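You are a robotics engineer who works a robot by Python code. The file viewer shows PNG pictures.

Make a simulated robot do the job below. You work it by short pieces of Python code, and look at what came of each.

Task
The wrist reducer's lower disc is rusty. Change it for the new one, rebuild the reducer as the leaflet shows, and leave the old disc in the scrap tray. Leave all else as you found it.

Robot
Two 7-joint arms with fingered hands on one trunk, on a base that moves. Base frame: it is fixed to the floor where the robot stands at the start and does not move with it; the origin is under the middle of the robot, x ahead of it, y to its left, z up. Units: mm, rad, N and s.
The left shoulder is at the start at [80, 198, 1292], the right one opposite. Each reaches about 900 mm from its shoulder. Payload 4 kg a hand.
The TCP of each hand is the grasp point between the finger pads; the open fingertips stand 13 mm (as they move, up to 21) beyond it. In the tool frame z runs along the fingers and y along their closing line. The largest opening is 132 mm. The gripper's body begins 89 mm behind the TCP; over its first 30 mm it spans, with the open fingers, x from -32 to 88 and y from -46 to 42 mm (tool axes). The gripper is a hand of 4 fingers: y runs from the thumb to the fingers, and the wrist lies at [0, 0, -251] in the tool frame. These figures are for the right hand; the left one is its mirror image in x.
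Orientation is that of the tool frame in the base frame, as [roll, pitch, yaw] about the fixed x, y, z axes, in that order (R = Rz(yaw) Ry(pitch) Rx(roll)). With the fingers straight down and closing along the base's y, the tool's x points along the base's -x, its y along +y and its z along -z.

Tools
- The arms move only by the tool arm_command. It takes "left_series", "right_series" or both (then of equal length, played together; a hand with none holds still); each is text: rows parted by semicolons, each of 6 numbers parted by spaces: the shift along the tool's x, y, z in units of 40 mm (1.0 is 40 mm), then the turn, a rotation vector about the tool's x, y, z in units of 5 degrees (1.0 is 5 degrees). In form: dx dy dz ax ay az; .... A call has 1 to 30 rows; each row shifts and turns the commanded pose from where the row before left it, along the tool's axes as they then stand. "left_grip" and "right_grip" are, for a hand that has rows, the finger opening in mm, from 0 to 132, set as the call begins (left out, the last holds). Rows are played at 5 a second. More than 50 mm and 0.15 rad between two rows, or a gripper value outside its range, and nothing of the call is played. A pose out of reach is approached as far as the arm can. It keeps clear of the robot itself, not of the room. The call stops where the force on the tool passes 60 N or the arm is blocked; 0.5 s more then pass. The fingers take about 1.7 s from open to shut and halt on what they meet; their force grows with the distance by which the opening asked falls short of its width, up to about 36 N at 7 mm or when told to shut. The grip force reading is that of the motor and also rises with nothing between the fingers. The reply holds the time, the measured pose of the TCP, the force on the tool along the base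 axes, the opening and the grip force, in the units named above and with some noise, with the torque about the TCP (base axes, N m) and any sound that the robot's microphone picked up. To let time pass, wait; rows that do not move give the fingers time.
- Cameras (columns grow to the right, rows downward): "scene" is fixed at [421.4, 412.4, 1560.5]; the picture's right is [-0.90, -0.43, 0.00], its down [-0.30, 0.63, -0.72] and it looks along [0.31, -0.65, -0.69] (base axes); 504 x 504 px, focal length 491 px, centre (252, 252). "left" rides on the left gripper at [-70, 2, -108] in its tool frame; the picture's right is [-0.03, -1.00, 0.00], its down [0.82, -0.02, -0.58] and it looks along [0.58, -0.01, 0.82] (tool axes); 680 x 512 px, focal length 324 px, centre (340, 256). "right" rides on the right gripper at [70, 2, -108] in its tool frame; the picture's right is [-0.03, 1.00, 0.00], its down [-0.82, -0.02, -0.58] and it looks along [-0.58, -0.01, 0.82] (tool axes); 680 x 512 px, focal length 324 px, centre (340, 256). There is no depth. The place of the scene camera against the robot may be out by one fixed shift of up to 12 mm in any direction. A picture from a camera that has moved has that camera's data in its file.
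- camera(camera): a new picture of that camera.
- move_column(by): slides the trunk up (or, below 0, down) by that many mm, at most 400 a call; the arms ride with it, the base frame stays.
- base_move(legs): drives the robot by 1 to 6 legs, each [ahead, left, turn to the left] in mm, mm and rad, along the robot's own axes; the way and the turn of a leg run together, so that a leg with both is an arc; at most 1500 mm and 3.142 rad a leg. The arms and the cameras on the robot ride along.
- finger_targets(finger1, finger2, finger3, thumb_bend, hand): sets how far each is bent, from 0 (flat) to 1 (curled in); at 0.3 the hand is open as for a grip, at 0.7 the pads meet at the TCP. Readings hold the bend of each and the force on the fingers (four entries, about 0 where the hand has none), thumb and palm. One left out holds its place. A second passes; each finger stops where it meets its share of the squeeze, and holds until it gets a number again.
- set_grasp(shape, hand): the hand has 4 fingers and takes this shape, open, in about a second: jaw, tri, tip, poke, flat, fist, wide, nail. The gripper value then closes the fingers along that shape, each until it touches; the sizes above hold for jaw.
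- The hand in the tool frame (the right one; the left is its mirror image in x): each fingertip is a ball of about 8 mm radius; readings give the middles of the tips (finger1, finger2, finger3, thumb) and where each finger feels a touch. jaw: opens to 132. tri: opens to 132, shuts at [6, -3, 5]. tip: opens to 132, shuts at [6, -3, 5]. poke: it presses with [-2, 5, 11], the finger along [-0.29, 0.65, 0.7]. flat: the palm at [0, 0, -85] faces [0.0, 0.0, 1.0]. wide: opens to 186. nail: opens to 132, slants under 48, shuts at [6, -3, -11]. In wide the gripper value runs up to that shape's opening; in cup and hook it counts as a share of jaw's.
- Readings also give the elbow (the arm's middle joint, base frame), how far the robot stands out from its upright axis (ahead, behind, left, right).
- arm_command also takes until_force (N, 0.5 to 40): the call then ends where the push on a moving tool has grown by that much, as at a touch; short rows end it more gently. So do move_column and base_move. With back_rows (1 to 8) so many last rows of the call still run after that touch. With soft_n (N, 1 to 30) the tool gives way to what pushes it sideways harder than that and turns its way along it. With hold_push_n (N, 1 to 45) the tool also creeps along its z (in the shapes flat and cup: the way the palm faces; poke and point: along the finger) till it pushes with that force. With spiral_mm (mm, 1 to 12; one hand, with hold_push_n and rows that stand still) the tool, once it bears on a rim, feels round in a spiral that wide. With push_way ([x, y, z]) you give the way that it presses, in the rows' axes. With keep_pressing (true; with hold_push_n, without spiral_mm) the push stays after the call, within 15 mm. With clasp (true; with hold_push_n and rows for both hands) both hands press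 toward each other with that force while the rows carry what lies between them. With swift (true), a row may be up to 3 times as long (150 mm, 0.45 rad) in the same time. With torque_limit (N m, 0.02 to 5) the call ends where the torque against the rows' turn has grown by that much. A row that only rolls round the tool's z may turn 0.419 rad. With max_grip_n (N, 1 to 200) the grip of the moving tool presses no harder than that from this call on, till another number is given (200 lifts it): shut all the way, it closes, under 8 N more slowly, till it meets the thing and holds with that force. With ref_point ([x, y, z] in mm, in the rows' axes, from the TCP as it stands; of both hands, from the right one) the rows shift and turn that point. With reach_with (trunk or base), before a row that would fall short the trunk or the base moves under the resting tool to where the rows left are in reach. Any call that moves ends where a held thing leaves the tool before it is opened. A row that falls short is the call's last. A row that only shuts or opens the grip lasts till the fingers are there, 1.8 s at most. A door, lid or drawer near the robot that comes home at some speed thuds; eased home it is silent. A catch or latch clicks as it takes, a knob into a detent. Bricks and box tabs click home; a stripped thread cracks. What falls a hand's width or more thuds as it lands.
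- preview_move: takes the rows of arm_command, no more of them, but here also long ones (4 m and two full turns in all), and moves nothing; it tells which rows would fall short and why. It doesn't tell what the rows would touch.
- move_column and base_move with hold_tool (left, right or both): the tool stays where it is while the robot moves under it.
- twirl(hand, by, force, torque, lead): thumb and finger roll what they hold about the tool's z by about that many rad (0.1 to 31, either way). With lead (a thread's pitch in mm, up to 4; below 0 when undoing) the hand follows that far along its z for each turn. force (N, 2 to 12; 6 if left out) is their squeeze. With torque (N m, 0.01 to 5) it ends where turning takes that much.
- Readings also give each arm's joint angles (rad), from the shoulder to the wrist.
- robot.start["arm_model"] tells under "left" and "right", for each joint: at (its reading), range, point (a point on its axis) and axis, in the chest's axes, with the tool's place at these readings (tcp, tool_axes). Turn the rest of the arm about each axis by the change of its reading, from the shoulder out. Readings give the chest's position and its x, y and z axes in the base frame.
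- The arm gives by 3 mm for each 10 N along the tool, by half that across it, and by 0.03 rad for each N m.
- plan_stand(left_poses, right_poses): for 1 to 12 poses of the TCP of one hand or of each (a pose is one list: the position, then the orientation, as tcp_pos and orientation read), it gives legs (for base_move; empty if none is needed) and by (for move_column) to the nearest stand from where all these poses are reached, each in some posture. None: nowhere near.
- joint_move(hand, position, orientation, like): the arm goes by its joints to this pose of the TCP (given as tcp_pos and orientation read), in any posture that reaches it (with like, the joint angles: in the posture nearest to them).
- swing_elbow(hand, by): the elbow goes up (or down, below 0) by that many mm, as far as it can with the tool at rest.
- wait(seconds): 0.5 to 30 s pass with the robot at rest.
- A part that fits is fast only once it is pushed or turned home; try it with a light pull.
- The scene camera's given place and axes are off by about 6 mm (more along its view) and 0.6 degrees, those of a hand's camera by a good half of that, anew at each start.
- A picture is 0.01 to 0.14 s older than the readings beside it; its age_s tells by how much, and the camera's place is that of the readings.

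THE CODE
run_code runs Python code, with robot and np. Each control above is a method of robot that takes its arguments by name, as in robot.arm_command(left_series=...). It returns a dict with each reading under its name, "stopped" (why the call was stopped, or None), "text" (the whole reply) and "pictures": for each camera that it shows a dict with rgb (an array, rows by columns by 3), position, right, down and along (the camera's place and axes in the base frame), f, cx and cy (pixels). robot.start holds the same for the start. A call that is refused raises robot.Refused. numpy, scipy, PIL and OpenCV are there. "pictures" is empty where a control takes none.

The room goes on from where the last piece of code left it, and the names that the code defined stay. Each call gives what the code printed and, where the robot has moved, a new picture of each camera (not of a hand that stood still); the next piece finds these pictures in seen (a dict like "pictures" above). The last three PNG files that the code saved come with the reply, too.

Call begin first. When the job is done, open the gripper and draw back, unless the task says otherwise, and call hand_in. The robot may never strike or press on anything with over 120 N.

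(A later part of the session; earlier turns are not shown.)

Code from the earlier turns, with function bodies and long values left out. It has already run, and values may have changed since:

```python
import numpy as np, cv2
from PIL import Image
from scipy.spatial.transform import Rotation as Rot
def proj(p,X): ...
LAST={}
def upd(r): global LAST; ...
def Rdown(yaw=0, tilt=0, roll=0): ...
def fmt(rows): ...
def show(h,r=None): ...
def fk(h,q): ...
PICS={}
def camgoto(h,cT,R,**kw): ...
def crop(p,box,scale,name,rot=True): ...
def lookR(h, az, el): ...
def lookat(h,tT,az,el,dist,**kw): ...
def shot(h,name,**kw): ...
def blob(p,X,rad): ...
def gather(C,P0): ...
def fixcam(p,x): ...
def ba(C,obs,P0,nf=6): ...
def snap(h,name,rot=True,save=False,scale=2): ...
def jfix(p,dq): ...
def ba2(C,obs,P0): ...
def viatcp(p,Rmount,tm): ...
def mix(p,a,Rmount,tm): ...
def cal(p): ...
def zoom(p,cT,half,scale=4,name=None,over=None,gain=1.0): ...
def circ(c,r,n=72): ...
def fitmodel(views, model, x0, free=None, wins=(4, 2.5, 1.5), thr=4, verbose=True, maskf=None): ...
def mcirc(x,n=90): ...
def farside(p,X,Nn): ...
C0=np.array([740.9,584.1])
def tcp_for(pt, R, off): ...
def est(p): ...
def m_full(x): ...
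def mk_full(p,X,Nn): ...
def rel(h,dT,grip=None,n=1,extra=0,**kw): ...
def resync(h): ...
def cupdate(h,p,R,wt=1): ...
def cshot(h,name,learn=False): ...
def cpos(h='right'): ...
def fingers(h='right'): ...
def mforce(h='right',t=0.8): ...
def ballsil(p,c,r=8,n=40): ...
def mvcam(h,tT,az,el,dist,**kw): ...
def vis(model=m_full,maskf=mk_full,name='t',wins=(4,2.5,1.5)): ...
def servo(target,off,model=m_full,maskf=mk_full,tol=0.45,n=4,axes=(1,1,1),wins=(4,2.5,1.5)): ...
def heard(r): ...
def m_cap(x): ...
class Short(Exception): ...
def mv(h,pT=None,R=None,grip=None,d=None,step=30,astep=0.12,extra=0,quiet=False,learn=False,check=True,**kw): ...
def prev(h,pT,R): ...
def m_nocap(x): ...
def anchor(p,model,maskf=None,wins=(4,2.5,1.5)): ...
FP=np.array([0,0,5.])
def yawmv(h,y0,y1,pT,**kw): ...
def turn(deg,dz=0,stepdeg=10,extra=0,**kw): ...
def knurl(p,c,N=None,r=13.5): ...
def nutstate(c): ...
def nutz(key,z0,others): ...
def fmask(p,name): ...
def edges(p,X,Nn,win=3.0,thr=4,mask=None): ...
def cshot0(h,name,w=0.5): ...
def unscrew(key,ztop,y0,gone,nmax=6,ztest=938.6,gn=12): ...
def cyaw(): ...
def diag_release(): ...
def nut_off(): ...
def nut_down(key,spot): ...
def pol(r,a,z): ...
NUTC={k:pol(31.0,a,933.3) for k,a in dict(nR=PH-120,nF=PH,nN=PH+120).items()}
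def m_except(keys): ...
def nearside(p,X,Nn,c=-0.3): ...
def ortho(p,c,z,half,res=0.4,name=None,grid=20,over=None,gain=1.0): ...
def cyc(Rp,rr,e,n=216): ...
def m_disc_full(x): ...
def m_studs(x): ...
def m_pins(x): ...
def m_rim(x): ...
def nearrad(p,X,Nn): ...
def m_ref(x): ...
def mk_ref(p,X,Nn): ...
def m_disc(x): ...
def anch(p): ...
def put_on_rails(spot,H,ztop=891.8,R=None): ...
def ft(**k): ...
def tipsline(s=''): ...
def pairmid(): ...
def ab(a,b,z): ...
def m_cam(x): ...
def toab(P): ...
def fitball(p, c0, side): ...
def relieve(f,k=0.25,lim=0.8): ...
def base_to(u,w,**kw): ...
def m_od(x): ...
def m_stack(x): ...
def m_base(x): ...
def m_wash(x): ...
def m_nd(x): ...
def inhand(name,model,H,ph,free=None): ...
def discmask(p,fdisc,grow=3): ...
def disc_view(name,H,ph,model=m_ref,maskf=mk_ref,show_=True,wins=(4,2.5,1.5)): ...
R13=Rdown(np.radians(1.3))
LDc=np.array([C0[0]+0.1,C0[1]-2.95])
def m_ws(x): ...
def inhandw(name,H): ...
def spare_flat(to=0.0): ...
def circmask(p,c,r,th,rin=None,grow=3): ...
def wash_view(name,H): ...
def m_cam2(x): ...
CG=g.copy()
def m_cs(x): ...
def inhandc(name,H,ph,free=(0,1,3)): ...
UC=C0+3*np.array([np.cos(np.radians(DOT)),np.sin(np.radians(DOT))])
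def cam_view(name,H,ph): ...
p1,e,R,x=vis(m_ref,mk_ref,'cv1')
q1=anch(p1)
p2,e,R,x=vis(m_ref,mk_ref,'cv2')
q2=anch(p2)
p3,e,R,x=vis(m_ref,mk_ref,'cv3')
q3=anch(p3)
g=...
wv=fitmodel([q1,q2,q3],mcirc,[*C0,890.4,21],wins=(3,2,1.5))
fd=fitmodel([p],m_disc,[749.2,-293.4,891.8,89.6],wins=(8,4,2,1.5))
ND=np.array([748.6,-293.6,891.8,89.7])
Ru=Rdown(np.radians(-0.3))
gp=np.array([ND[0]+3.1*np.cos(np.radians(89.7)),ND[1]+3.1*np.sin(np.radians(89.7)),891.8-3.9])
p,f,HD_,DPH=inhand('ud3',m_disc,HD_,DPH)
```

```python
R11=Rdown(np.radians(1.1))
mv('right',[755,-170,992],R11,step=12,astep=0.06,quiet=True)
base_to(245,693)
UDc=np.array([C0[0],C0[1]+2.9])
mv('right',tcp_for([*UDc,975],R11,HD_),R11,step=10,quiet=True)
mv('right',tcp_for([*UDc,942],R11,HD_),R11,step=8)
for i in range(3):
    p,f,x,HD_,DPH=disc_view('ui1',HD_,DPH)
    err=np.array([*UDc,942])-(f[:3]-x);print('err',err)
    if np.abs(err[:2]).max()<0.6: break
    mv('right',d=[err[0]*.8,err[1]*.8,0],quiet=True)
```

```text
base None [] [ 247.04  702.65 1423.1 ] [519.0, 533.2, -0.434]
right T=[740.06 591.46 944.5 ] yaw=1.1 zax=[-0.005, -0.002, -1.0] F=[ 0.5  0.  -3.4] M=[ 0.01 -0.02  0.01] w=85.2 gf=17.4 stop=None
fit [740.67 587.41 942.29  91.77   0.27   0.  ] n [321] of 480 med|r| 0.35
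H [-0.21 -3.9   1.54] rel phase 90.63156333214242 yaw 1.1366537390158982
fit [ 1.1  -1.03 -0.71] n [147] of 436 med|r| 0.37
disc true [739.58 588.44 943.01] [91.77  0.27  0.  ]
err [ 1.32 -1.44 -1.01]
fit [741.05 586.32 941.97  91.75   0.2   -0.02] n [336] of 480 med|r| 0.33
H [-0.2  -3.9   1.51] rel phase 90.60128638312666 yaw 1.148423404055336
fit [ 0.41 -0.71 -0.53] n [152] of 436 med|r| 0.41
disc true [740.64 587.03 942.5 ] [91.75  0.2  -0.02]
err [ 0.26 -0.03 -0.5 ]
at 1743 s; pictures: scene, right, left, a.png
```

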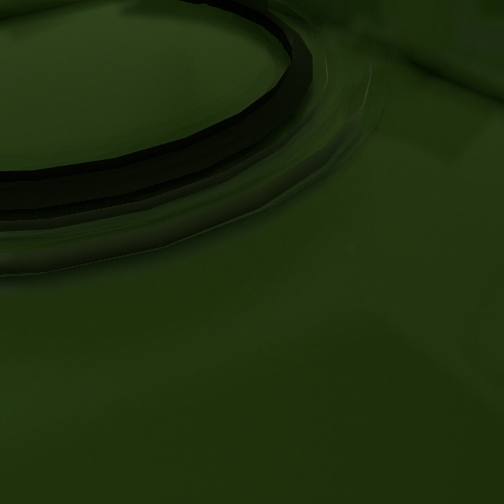

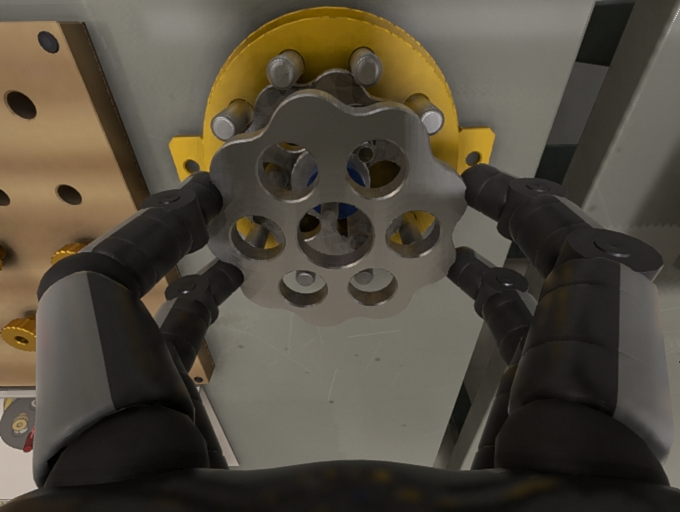

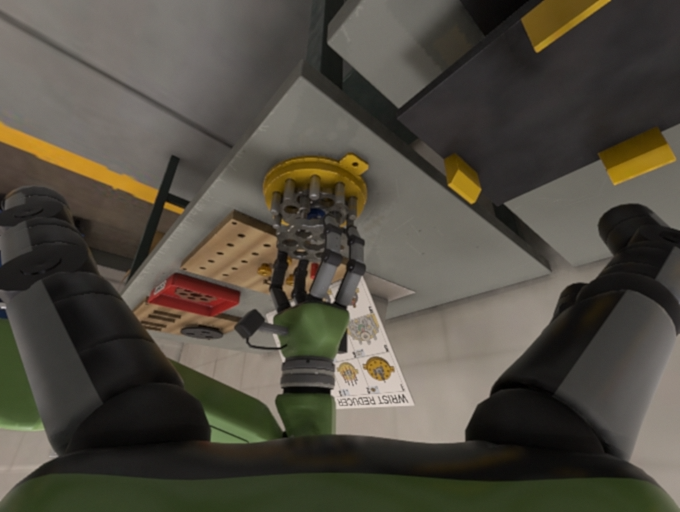

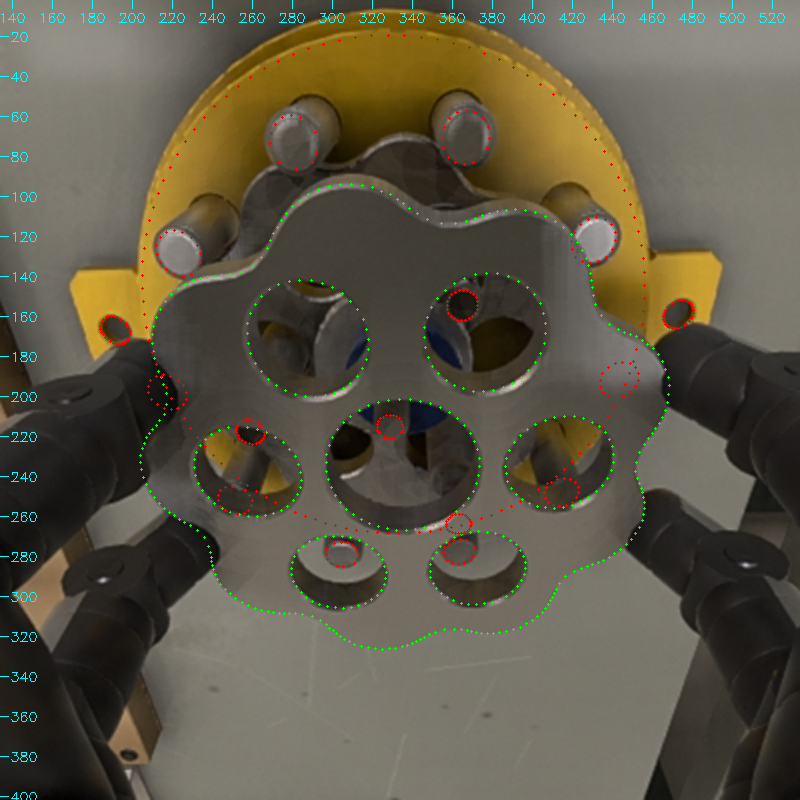

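```python
mv('right',R=Rdown(np.radians(0.55)),d=[0.2,0,-5],step=3,quiet=True)
r=mv('right',d=[0,0,-18],step=3,until_force=3,quiet=True)
for i in range(3):
    p,f,x,HD_,DPH=disc_view('ui2',HD_,DPH)
    err=np.array([*UDc,920])-(f[:3]-x);print('err',err)
    if np.abs(err[:2]).max()<0.4: break
    mv('right',d=[err[0]*.7,err[1]*.7,0],quiet=True)
print(mforce(t=0.5))
```

```text
fit [740.98 586.52 919.43  91.29   0.61  -0.45] n [318] of 480 med|r| 0.35
H [-0.05 -3.93  1.41] rel phase 90.5981644615245 yaw 0.695625044088473
fit [-0.02 -0.09  0.37] n [88] of 436 med|r| 0.38
disc true [741.   586.62 919.06] [91.29  0.61 -0.45]
err [-0.1   0.38  0.94]
[-0.18 -0.06 -3.65]
at 1746 s; pictures: scene, right, a.png
```

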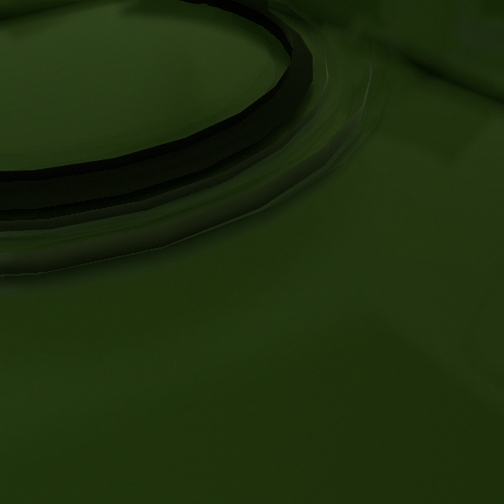

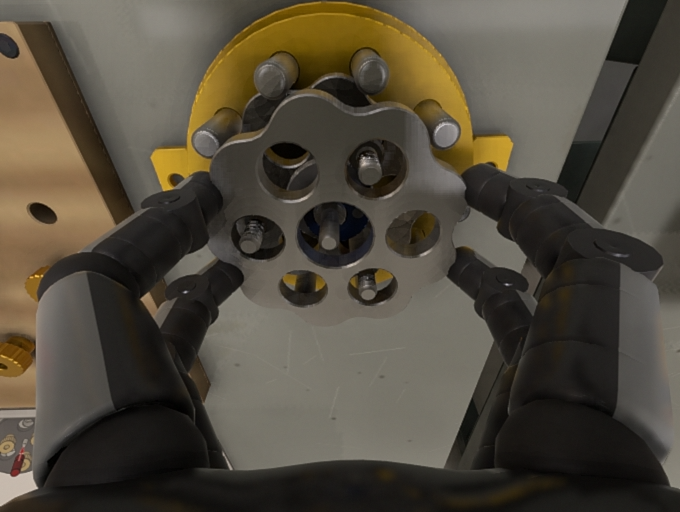

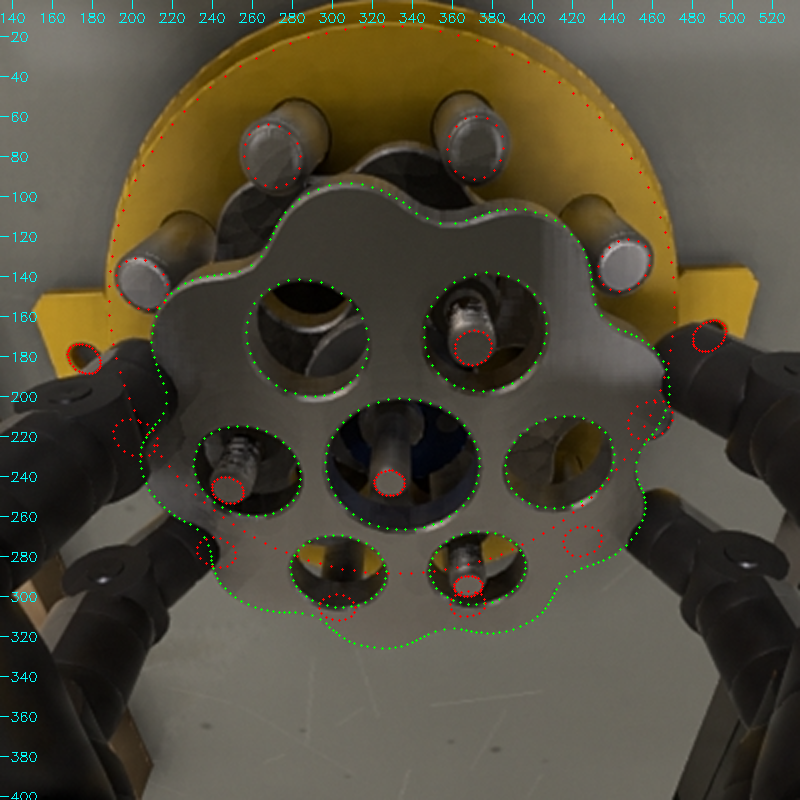

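```python
mv('right',d=[0,0.3,-1],quiet=True)
r=mv('right',d=[0,0,-20],step=1.0,until_force=4)
print(mforce(t=0.5)); fingers()
p,f,x,HD_,DPH=disc_view('ui3',HD_,DPH)
```

```text
STOP: stopped in row 20 (right hand): the force on the tool changed by as much as was asked; the commanded pose now 
right T=[741.07 590.27 903.4 ] yaw=0.7 zax=[0.006, 0.002, -1.0] F=[ 2.5 -0.1 -1.9] M=[-0.   -0.01  0.  ] w=80.1 gf=16.8 stop=None
[ 1.36 -0.45 -2.5 ]
  w 80.1 gf 17.4 ff [13.1, 13.5, 14.5, 0.0, 12.2, 0.1] tips [[18.1, 47.9, 5.2], [-18.0, 46.5, 6.0], [-17.7, -48.4, 4.7], [17.8, -48.7, 6.0]]
fit [740.37 586.23 900.44  92.41   0.23  -0.47] n [275] of 480 med|r| 0.33
H [ 0.51 -4.01  2.89] rel phase 91.69441399564582 yaw 0.7158731921703492
fit [ 0.23 -0.52  0.4 ] n [94] of 436 med|r| 0.39
disc true [740.14 586.75 900.04] [92.41  0.23 -0.47]
at 1753 s; pictures: scene, right, a.png
```

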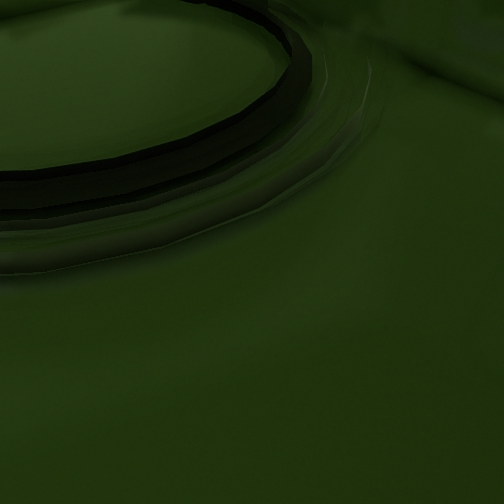

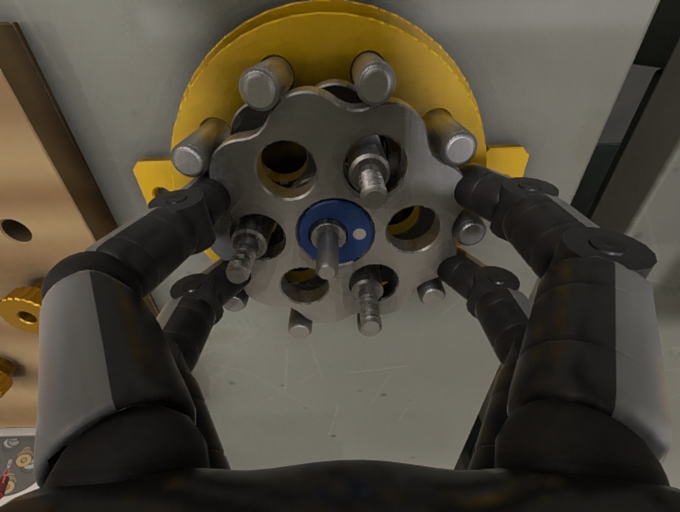

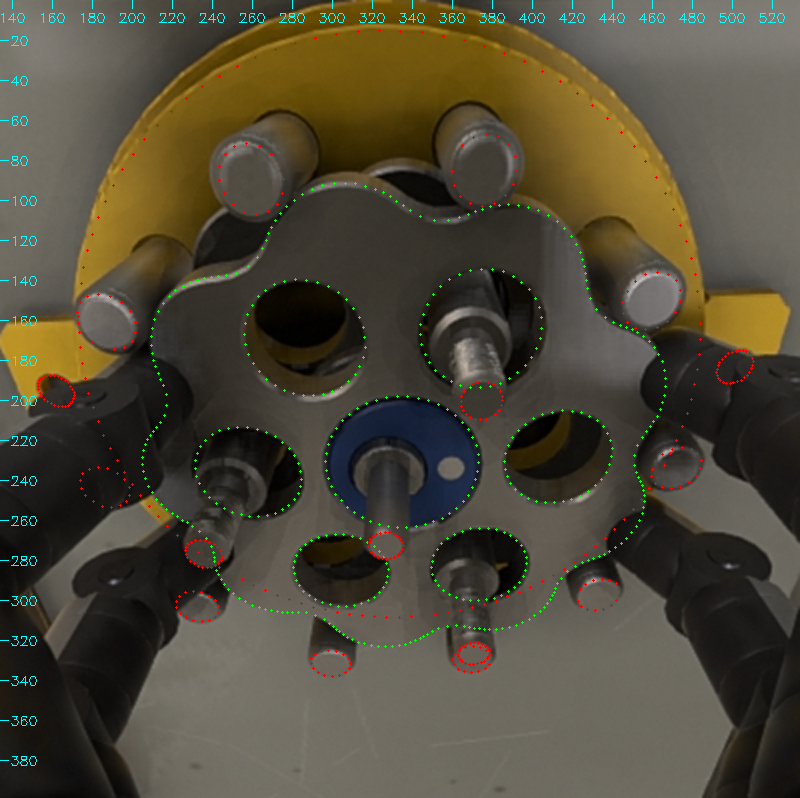

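```python
mv('right',d=[0.4,0,-0.6],quiet=True); print(mforce(t=0.5))
mv('right',d=[0,0,0],grip=99,extra=7,quiet=True); fingers(); print(mforce(t=0.5)); fingers()
r=mv('right',d=[0,0,34],step=2.5,until_force=4)
p1,e,R,x=vis(m_ref,mk_ref,'uv1'); q1=anch(p1)
mv('right',[782,584,950],Rdown(np.radians(1.3),np.radians(-20)),step=10,astep=0.08,quiet=True)
p2,e,R,x=vis(m_ref,mk_ref,'uv2'); q2=anch(p2)
mv('right',[690,584,950],Rdown(np.radians(1.3),np.radians(15)),step=10,astep=0.08,quiet=True)
p3,e,R,x=vis(m_ref,mk_ref,'uv3'); q3=anch(p3)
dv=fitmodel([q1,q2,q3],m_disc,[*UDc,900.5,91.3,0,0],wins=(3,2,1.5))
Image.fromarray(np.hstack([zoom(q,[*C0,895],125,2,over=[(m_disc(dv)[0],(0,255,0))],gain=1.3) for q in(q2,q3)])).save('a.png')
```

```text
[0.66 0.1  0.49]
  w 98.9 gf 0.1 ff [0.1, 0.0, 0.0, 0.0, 0.0, 0.1] tips [[18.2, 56.3, 4.9], [-17.3, 57.1, 5.6], [-18.0, -57.7, 4.8], [18.1, -58.4, 6.0]]
[-0.48 -0.06  0.08]
  w 98.9 gf 0.0 ff [0.0, 0.0, 0.0, 0.0, 0.0, 0.0] tips [[18.2, 56.3, 4.9], [-17.3, 57.1, 5.6], [-18.0, -57.7, 4.8], [18.1, -58.4, 6.0]]
right T=[741.62 589.1  934.8 ] yaw=0.7 zax=[0.008, 0.002, -1.0] F=[ 0.9 -0.5  0. ] M=[-0.02  0.02  0.  ] w=98.9 gf=0.1 stop=None
fit [740.18 586.87 900.5   92.25  -0.02  -0.1 ] n [390, 401, 391] of 480 med|r| 0.44
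at 1767 s; pictures: scene, right, a.png
```

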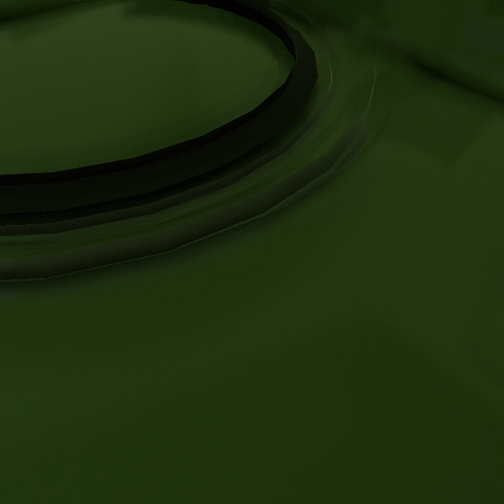

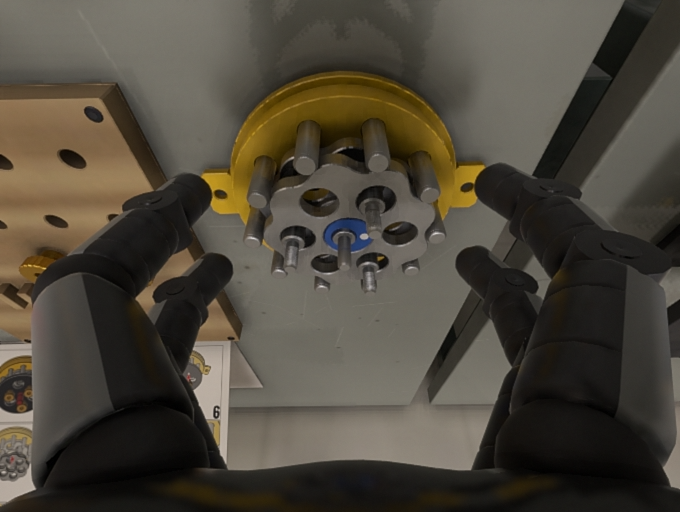

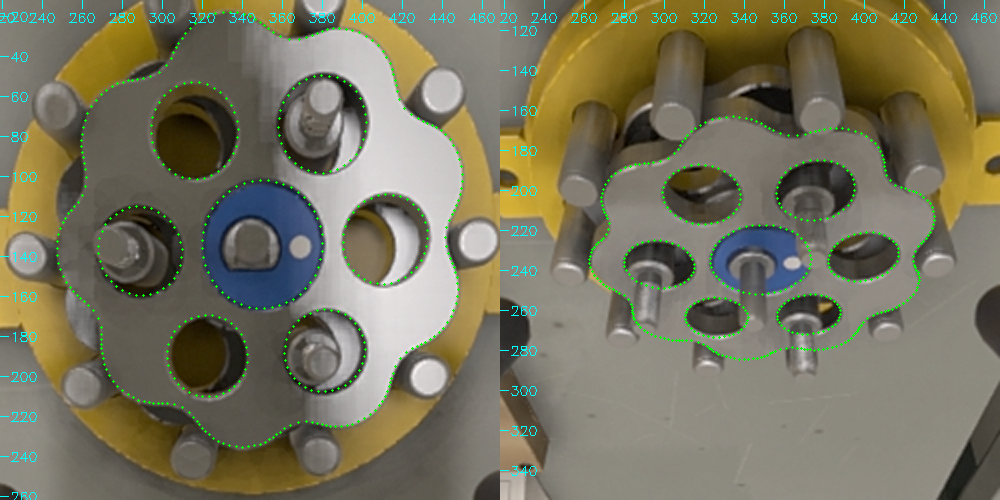

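```python
mv('right',[750,500,992],Rdown(np.radians(1.3)),step=15,astep=0.08,quiet=True)
base_to(248,-20)
upd(robot.set_grasp(shape='wide',hand='right'))
mv('right',[893,-223,950],R13,grip=152,step=15)
p=cshot('right','cov1',True)
```

```text
base None [] [ 246.55  -15.9  1422.8 ] [216.4, -117.1, -0.428]
right T=[ 892.56 -221.97  948.8 ] yaw=1.6 zax=[-0.002, 0.002, -1.0] F=[ 0.9 -0.1  0.6] M=[-0.02  0.04  0.01] w=150.8 gf=0.1 stop=None
at 1781 s; pictures: scene, right, left
```

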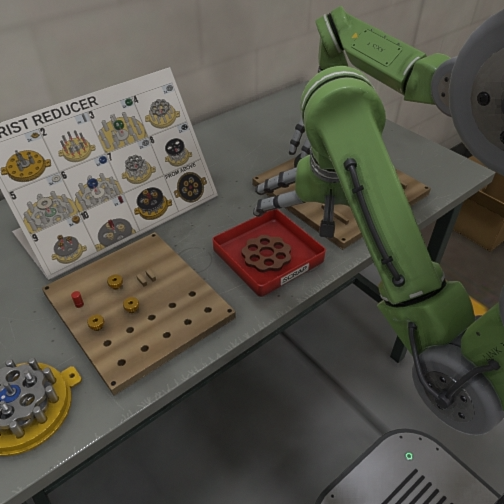

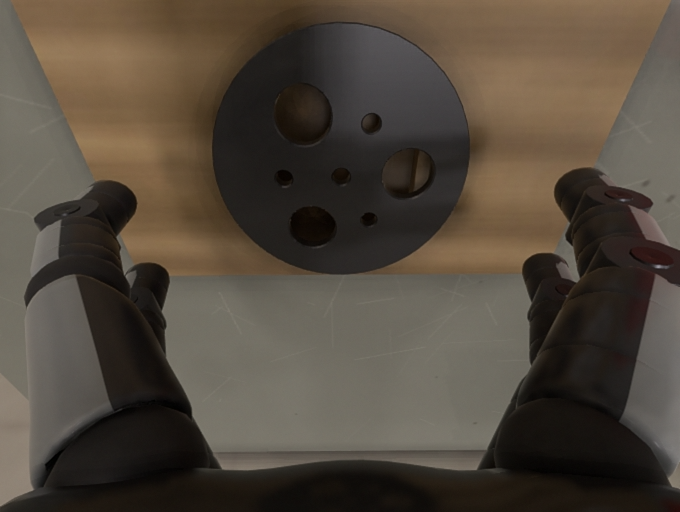

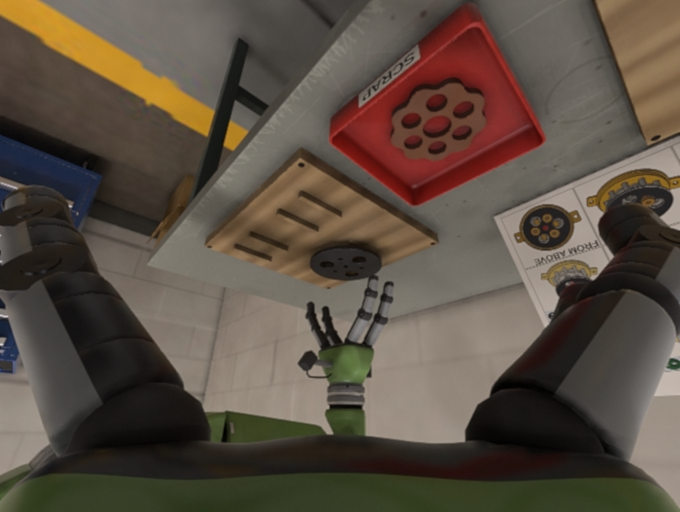

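```python
def m_cov0(x): # cx,cy,z,phase(big hole),tx,ty,ro,rs,rb,Rb,rc
    parts=[mcirc([0,0,0,x[6]],120),mcirc([0,0,0,x[10]],24)]
    for k in range(3):
        a=np.radians(120*k);parts.append(mcirc([x[9]*np.cos(a),x[9]*np.sin(a),0,x[8]],40))
        a+=np.pi/3;parts.append(mcirc([31*np.cos(a),31*np.sin(a),0,x[7]],24))
    Rz=Rot.from_euler('z',np.radians(x[3])).as_matrix()
    X=np.vstack([a for a,b in parts])@Rz.T@Rot.from_rotvec(np.radians([x[4],x[5],0])).as_matrix().T
    return X+x[:3],np.vstack([b for a,b in parts])@Rz.T
cv=fitmodel([p],m_cov0,[893,-223,889,91.3,0,0,67.9,5,14,36,5],free=[0,1,3],wins=(6,3,1.5))
cv=fitmodel([p],m_cov0,cv,free=[0,1,3,6,7,8,9,10],wins=(2,1.5))
zoom(p,cv[:3],150,3,'a',over=[(m_cov0(cv)[0],(0,255,0))],gain=1.8); fingers()
```

```text
fit [ 891.18 -223.49  889.     91.86    0.      0.     67.9     5.     14.     36.      5.  ] n [290] of 336 med|r| 0.30
fit [ 891.14 -223.46  889.     91.94    0.      0.     67.93    4.71   14.07   36.15    4.93] n [299] of 336 med|r| 0.27
  w 150.8 gf 0.1 ff [0.1, 0.0, 0.1, 0.0, 0.0, 0.0] tips [[18.5, 84.5, -0.7], [-17.8, 84.5, -0.2], [-18.0, -84.5, -1.2], [19.9, -83.9, -0.9]]
at 1781 s; pictures: a.png
```

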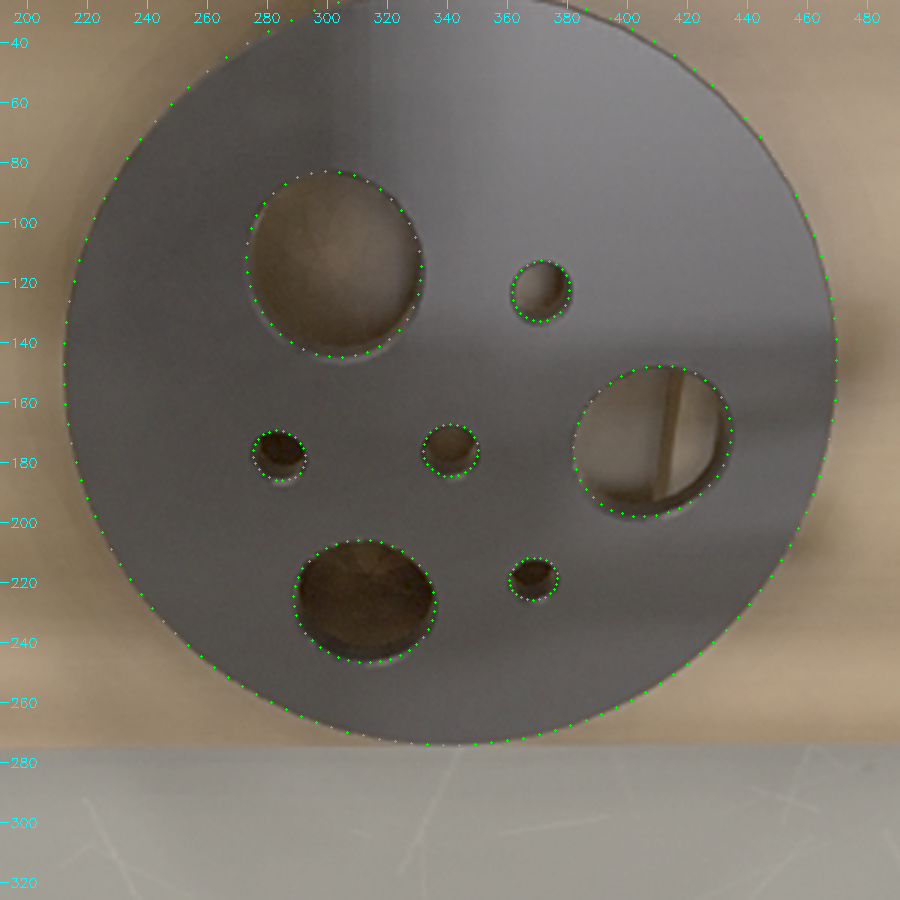

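```python
CVP=cv[6:].copy()
def m_cov(x): return m_cov0([*x[:4],*(x[4:6] if len(x)>4 else (0,0)),*CVP])
CV=np.array([891.1,-223.5,889,91.9])
def m_cs2(x):
    X,N=m_cov(CV);return X+x[:3],N
Rc=Rdown(np.radians(1.6))
mv('right',[*CV[:2],910],Rc,step=8,quiet=True)
p,e,R,x=servo([*CV[:2],910],np.zeros(3),m_cs2,None,n=2)
r=mv('right',d=[0,0,-20],step=3,until_force=5,quiet=True)
p,e,R,x=servo([*CV[:2],890],np.zeros(3),m_cs2,None,n=3)
mv('right',d=[0,0,0],grip=115,max_grip_n=14,extra=8); fingers(); print(LAST['right_touch'],mforce(t=0.5))
p,f,HV,VPH=inhand('cov2',m_cov,np.array([0,0,1.]),90.3)
mv('right',d=[0,0,12],step=3,quiet=True); print(mforce(t=0.5)); fingers()
p,f,HV,VPH=inhand('cov3',m_cov,HV,VPH)
zoom(p,f[:3],200,2,'a',over=[(m_cov(f)[0],(0,255,0))],gain=1.5)
```

```text
servo at [ 889.21 -222.69  909.86] err [ 1.89 -0.81  0.14] off [ 0.23  0.04 -0.36]
  servo at [ 891.27 -223.39  909.91] err [-0.17 -0.11  0.09] off [-0.28  0.16 -0.15]
  servo at [ 891.75 -223.3   889.68] err [-0.65 -0.2   0.32] off [ 0.51 -0.12  0.62]
  servo at [ 890.32 -223.64  889.59] err [0.78 0.14 0.41] off [0.29 0.48 1.1 ]
  servo at [ 890.96 -223.08  890.63] err [ 0.14 -0.42 -0.63] off [ 0.21 -0.17  1.  ]
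right T=[ 891.61 -222.52  892.  ] yaw=1.7 zax=[-0.0, 0.007, -1.0] F=[0.6 2.4 0.1] M=[ 0.1  -0.01  0.02] w=125.5 gf=13.9 stop=None
  w 125.5 gf 13.9 ff [12.9, 12.5, 15.1, 0.1, 8.7, 0.1] tips [[18.0, 69.4, 5.7], [-18.0, 69.0, 6.3], [-18.3, -72.8, 3.4], [19.3, -72.6, 4.1]]
[[16.9, 63.8, 4.3], [-17.0, 63.9, 2.3], [-16.9, -67.7, 1.5], [18.0, -68.1, 2.3]] [0.34 0.76 1.24]
fit [ 891.82 -225.23  890.03   92.1    -0.04   -0.22] n [259] of 336 med|r| 0.27
H [ 0.06 -2.28  2.07] rel phase 90.35717852419735 yaw 1.742563531095044
[ 0.26 -0.38 -2.89]
  w 125.3 gf 14.4 ff [12.7, 12.6, 15.9, 0.0, 9.1, 0.0] tips [[18.0, 69.4, 5.7], [-18.0, 69.0, 6.3], [-18.3, -72.8, 3.4], [19.3, -72.6, 4.1]]
fit [ 893.13 -224.96  900.2    92.26   -0.27    0.05] n [255] of 336 med|r| 0.34
H [-0.01 -2.43  2.21] rel phase 90.53355433043318 yaw 1.7284308997606388
at 1794 s; pictures: scene, right, a.png
```

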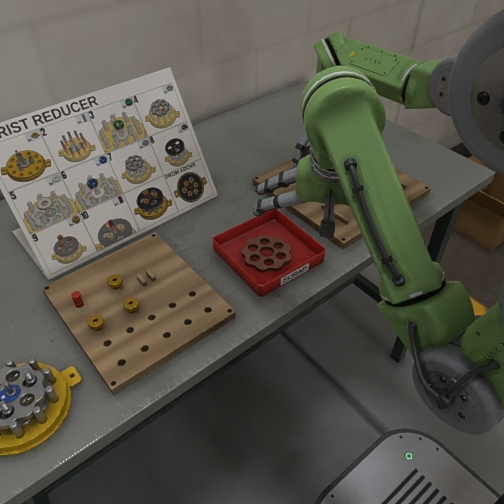

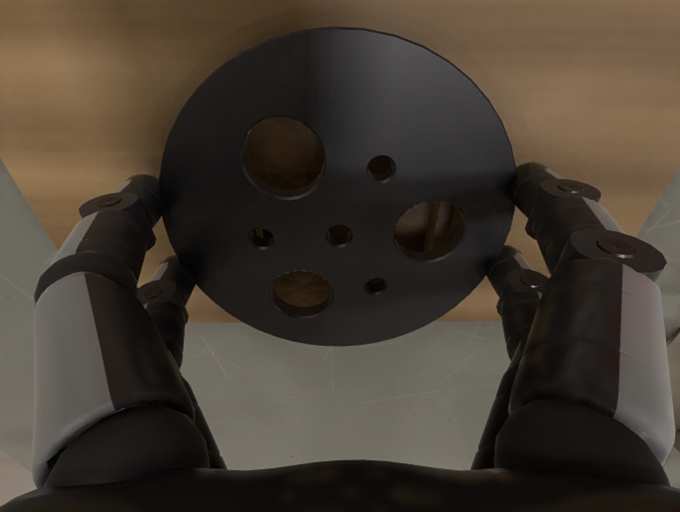

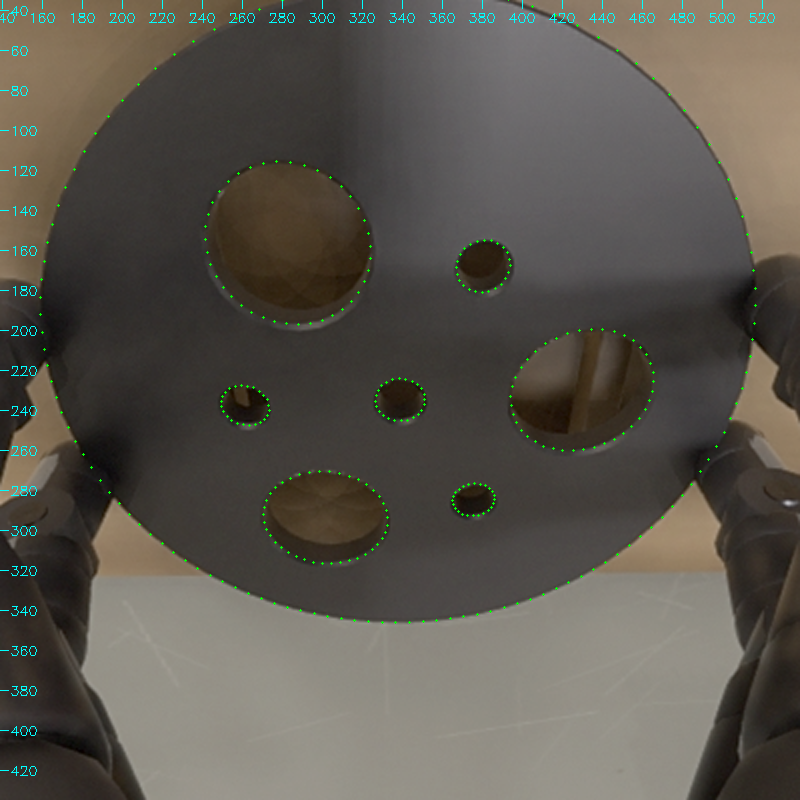

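```python
mv('right',d=[0,0,-9],step=3,quiet=True)
for i in range(7):
    mv('right',d=[0,0,-0.7],quiet=True);F=mforce(t=0.5);print(F,cpos())
    if F[2]>-0.5: break
mv('right',d=[0,0,0],grip=146,extra=6,quiet=True); fingers()
p=cshot('right','cov4',True);e,R=est(PICS['cov4'])
CV=fitmodel([p],m_cov,[891,-225,889,92],wins=(4,2,1.5)); print(e,R.T@(CV[:3]-e))
tg=CV[:3]+[0,0.8,0.2]
p,e,R,x=servo(tg,np.zeros(3),m_cs2,None,n=3,tol=0.6)
mv('right',d=[0,0,0],grip=115,max_grip_n=14,extra=8); fingers(); print(LAST['right_touch'],mforce(t=0.5))
p,f,HV,VPH=inhand('cov2',m_cov,np.array([0,-2,0.]),90.3)
mv('right',d=[0,0,12],step=3,quiet=True); print(mforce(t=0.5)); fingers()
p,f,HV,VPH=inhand('cov3',m_cov,HV,VPH)
upd(robot.wait(seconds=3))
p,f,HV,VPH=inhand('cov3',m_cov,HV,VPH); fingers()
```

```text
[ 0.28 -0.15 -2.85] [ 892.03 -223.28  893.3 ]
[ 0.03 -0.09 -3.18] [ 892.03 -223.28  892.6 ]
[-0.29  0.02 -2.38] [ 892.03 -223.28  891.9 ]
[-0.2  -0.54 -1.56] [ 892.03 -223.28  891.2 ]
[-0.02  0.14 -0.33] [ 892.03 -223.28  890.5 ]
  w 144.9 gf 0.1 ff [0.0, 0.0, 0.0, 0.0, 0.0, 0.0] tips [[18.1, 80.8, 1.6], [-17.7, 80.7, 1.0], [-18.6, -81.1, 0.8], [17.6, -80.5, 0.6]]
fit [ 891.11 -224.54  889.7    92.  ] n [274] of 336 med|r| 0.35
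[ 891.07 -223.24  890.63] [ 0.   -1.31  0.93]
  servo at [ 891.08 -223.25  890.62] err [ 0.03 -0.5  -0.73] off [-0.01  0.01  0.01]
  servo at [ 891.08 -223.24  890.63] err [ 0.03 -0.5  -0.73] off [-0.    0.01  0.  ]
  servo at [ 890.98 -223.77  889.34] err [0.13 0.03 0.56] off [ 0.93 -0.97  0.29]
right T=[ 891.93 -223.92  890.4 ] yaw=1.7 zax=[-0.002, 0.004, -1.0] F=[0.8 1.7 1.3] M=[0.07 0.03 0.02] w=125.8 gf=13.5 stop=None
  w 125.8 gf 13.5 ff [13.3, 13.3, 15.3, 0.0, 9.7, 0.1] tips [[17.7, 69.0, 5.8], [-17.7, 67.8, 5.5], [-17.3, -72.8, 5.4], [19.9, -73.3, 4.0]]
[[18.0, 63.9, 2.3], [-17.5, 63.3, 1.2], [-17.1, -66.0, -0.2], [17.9, -68.0, -0.1]] [0.32 1.06 1.29]
fit [ 891.53 -225.89  889.7    92.37   -0.05   -0.21] n [244] of 336 med|r| 0.30
H [ 0.19 -2.19  0.31] rel phase 90.66598144491643 yaw 1.7021504363029578
[ 0.39  0.15 -2.28]
  w 126.3 gf 14.3 ff [13.9, 12.9, 16.8, 0.0, 9.8, 0.0] tips [[17.7, 69.0, 5.8], [-17.7, 67.8, 5.5], [-17.3, -72.8, 5.4], [17.6, -73.2, 4.7]]
fit [ 890.84 -225.39  900.16   92.53   -0.14   -0.52] n [252] of 336 med|r| 0.33
H [ 0.15 -2.28  0.56] rel phase 90.85313372241086 yaw 1.6735094914580912
fit [ 890.8  -225.43  900.12   92.53   -0.03   -0.52] n [247] of 336 med|r| 0.31
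H [ 0.15 -2.3   0.56] rel phase 90.85298513031414 yaw 1.67351217116925
  w 126.3 gf 14.1 ff [14.3, 12.7, 17.0, 0.0, 9.8, 0.0] tips [[17.7, 69.0, 5.8], [-17.7, 67.8, 5.5], [-17.3, -72.8, 5.4], [17.6, -73.2, 4.7]]
at 1815 s; pictures: scene
```

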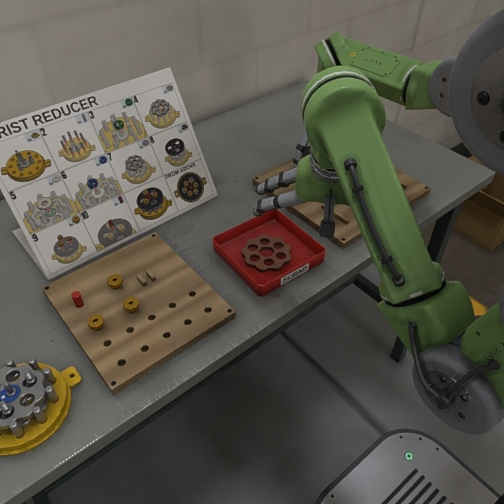

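```python
R05=Rdown(np.radians(0.45))
mv('right',d=[0,0,40],step=8,quiet=True)
mv('right',[790,-170,990],R05,step=12,astep=0.06,quiet=True)
base_to(245,693)
mv('right',tcp_for([*C0,985],R05,HV),R05,step=10,quiet=True); fingers()
def covmask(p,f,grow=3):
    X=m_cov(f)[0];m=np.zeros((512,680),np.uint8)
    for dz in(0,-3.5,-7):
        mm=np.zeros_like(m);P=lambda a,b:[proj(p,X[a:b]+[0,0,dz]).astype(np.int32)]
        cv2.fillPoly(mm,P(0,120),1)
        for k in range(3): cv2.fillPoly(mm,P(144+64*k,184+64*k),0)
        m|=mm
    return cv2.dilate(m,np.ones((2*grow+1,2*grow+1),np.uint8))
UDF=dv.copy()
def m_ref2(x):
    A,N=m_ref(x);B,N2=m_disc(UDF);return np.vstack([A,B+x[:3]]),np.vstack([N,N2])
def cov_view(name,H,ph,x0=(0,0,0)):
    p,f,Hn,phn=inhand(name,m_cov,H,ph)
    q=dict(p);q['fm']=(p['fm']>0).astype(np.uint8)|covmask(p,f)
    x=fitmodel([q],m_ref2,x0,maskf=mk_ref)
    print('cover true',f[:3]-x,f[3:],'rel',f[:2]-x[:2]-C0)
    zoom(p,f[:3]+[-20,0,0],220,2,'a',over=[(m_cov(f)[0],(0,255,0)),(m_ref2(x)[0],(255,0,0))],gain=1.5)
    return p,f,x,Hn,phn
p,f,x,HV,VPH=cov_view('vi1',HV,VPH)
```

```text
base None [] [ 250.29  698.1  1422.4 ] [520.0, 523.8, -0.427]
  w 126.3 gf 14.3 ff [13.9, 12.6, 18.5, 0.0, 8.2, 0.1] tips [[17.7, 69.0, 5.8], [-18.7, 69.5, 6.4], [-18.9, -72.4, 5.1], [18.0, -72.4, 5.8]]
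fit [741.75 583.92 984.95  91.13  -0.01   0.2 ] n [247] of 336 med|r| 0.31
H [ 0.12 -1.92  0.3 ] rel phase 90.67044694326879 yaw 0.46409848471182613
fit [-0.58 -0.15  2.31] n [83] of 916 med|r| 0.32
cover true [742.33 584.08 982.63] [91.13 -0.01  0.2 ] rel [ 1.43 -0.02]
at 1830 s; pictures: scene, right, left, a.png
```

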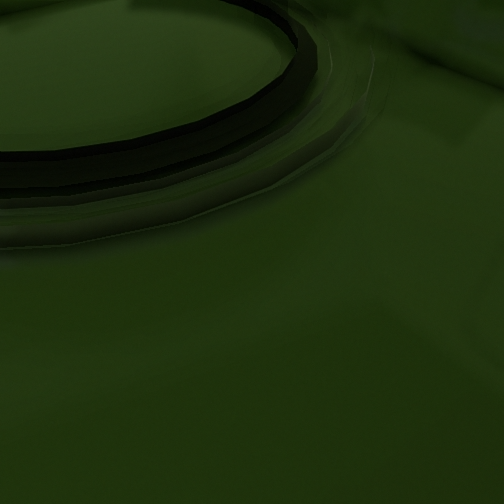

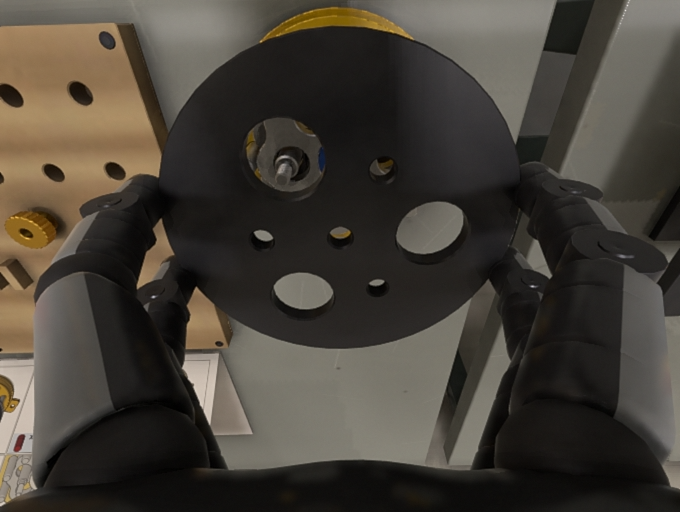

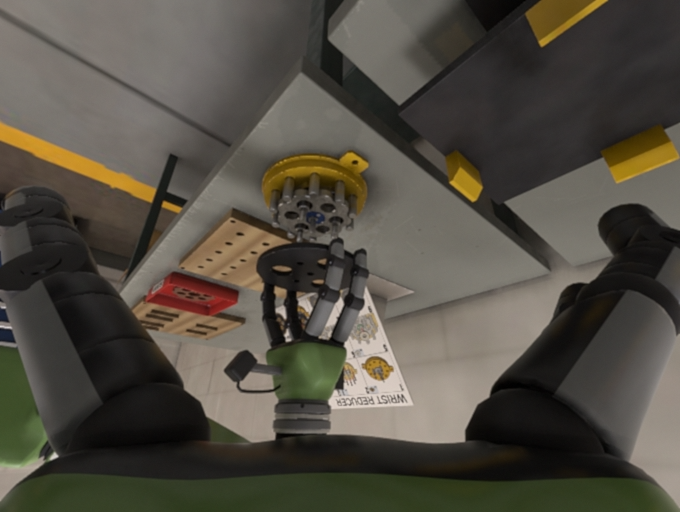

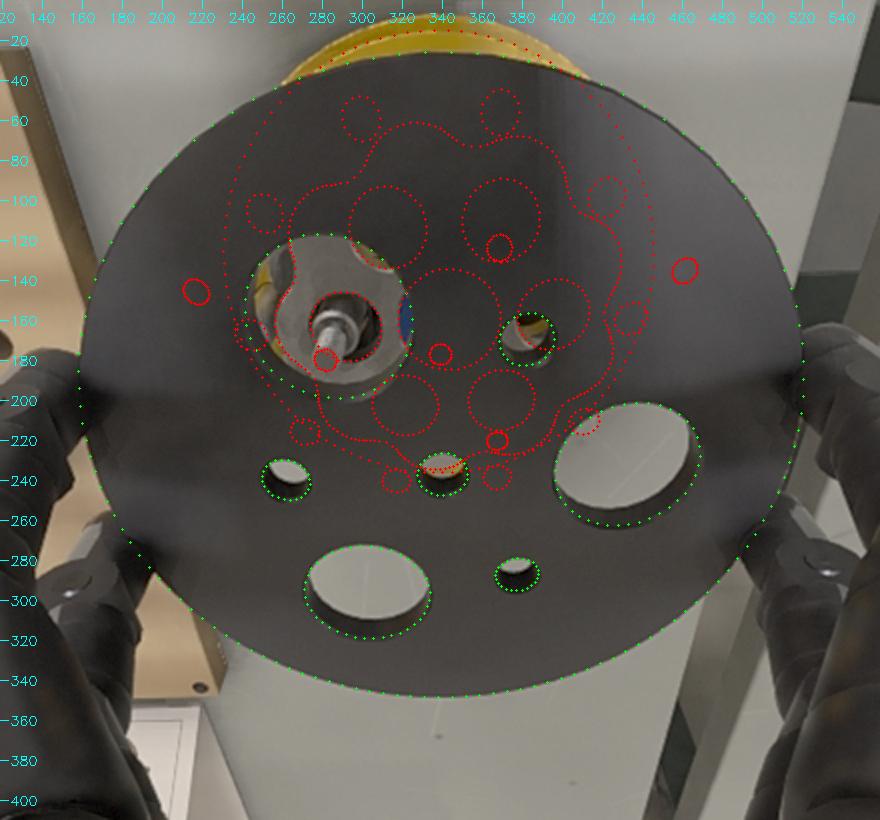

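```python
mv('right',d=[-0.8,0,-38],step=7,quiet=True)
r=mv('right',d=[0,0,-11],step=2,until_force=3,quiet=True)
p,f,x,HV,VPH=cov_view('vi2',HV,VPH); fingers()
tipsM=np.vstack([mcirc([*NUTC[k][:2],925.0,3.03],16)[0] for k in NUTC]+[mcirc([*C0,924.34,2.9],16)[0]])
zoom(p,f[:3],90,5,'b',over=[(tipsM+x,(255,0,0))],gain=2)
```

```text
fit [740.05 586.17 935.72  91.17   0.13  -0.03] n [254] of 336 med|r| 0.33
H [ 0.2  -1.93  0.59] rel phase 90.74332223256171 yaw 0.42544265796172454
fit [ 0.05  0.42 -0.4 ] n [55] of 916 med|r| 0.25
cover true [740.   585.75 936.13] [91.17  0.13 -0.03] rel [-0.9   1.65]
  w 125.5 gf 13.9 ff [15.1, 11.3, 18.6, 0.0, 7.4, 0.1] tips [[17.7, 69.0, 5.8], [-18.7, 69.5, 6.4], [-18.9, -72.4, 5.1], [18.8, -73.1, 4.2]]
at 1833 s; pictures: scene, right, a.png, b.png
```

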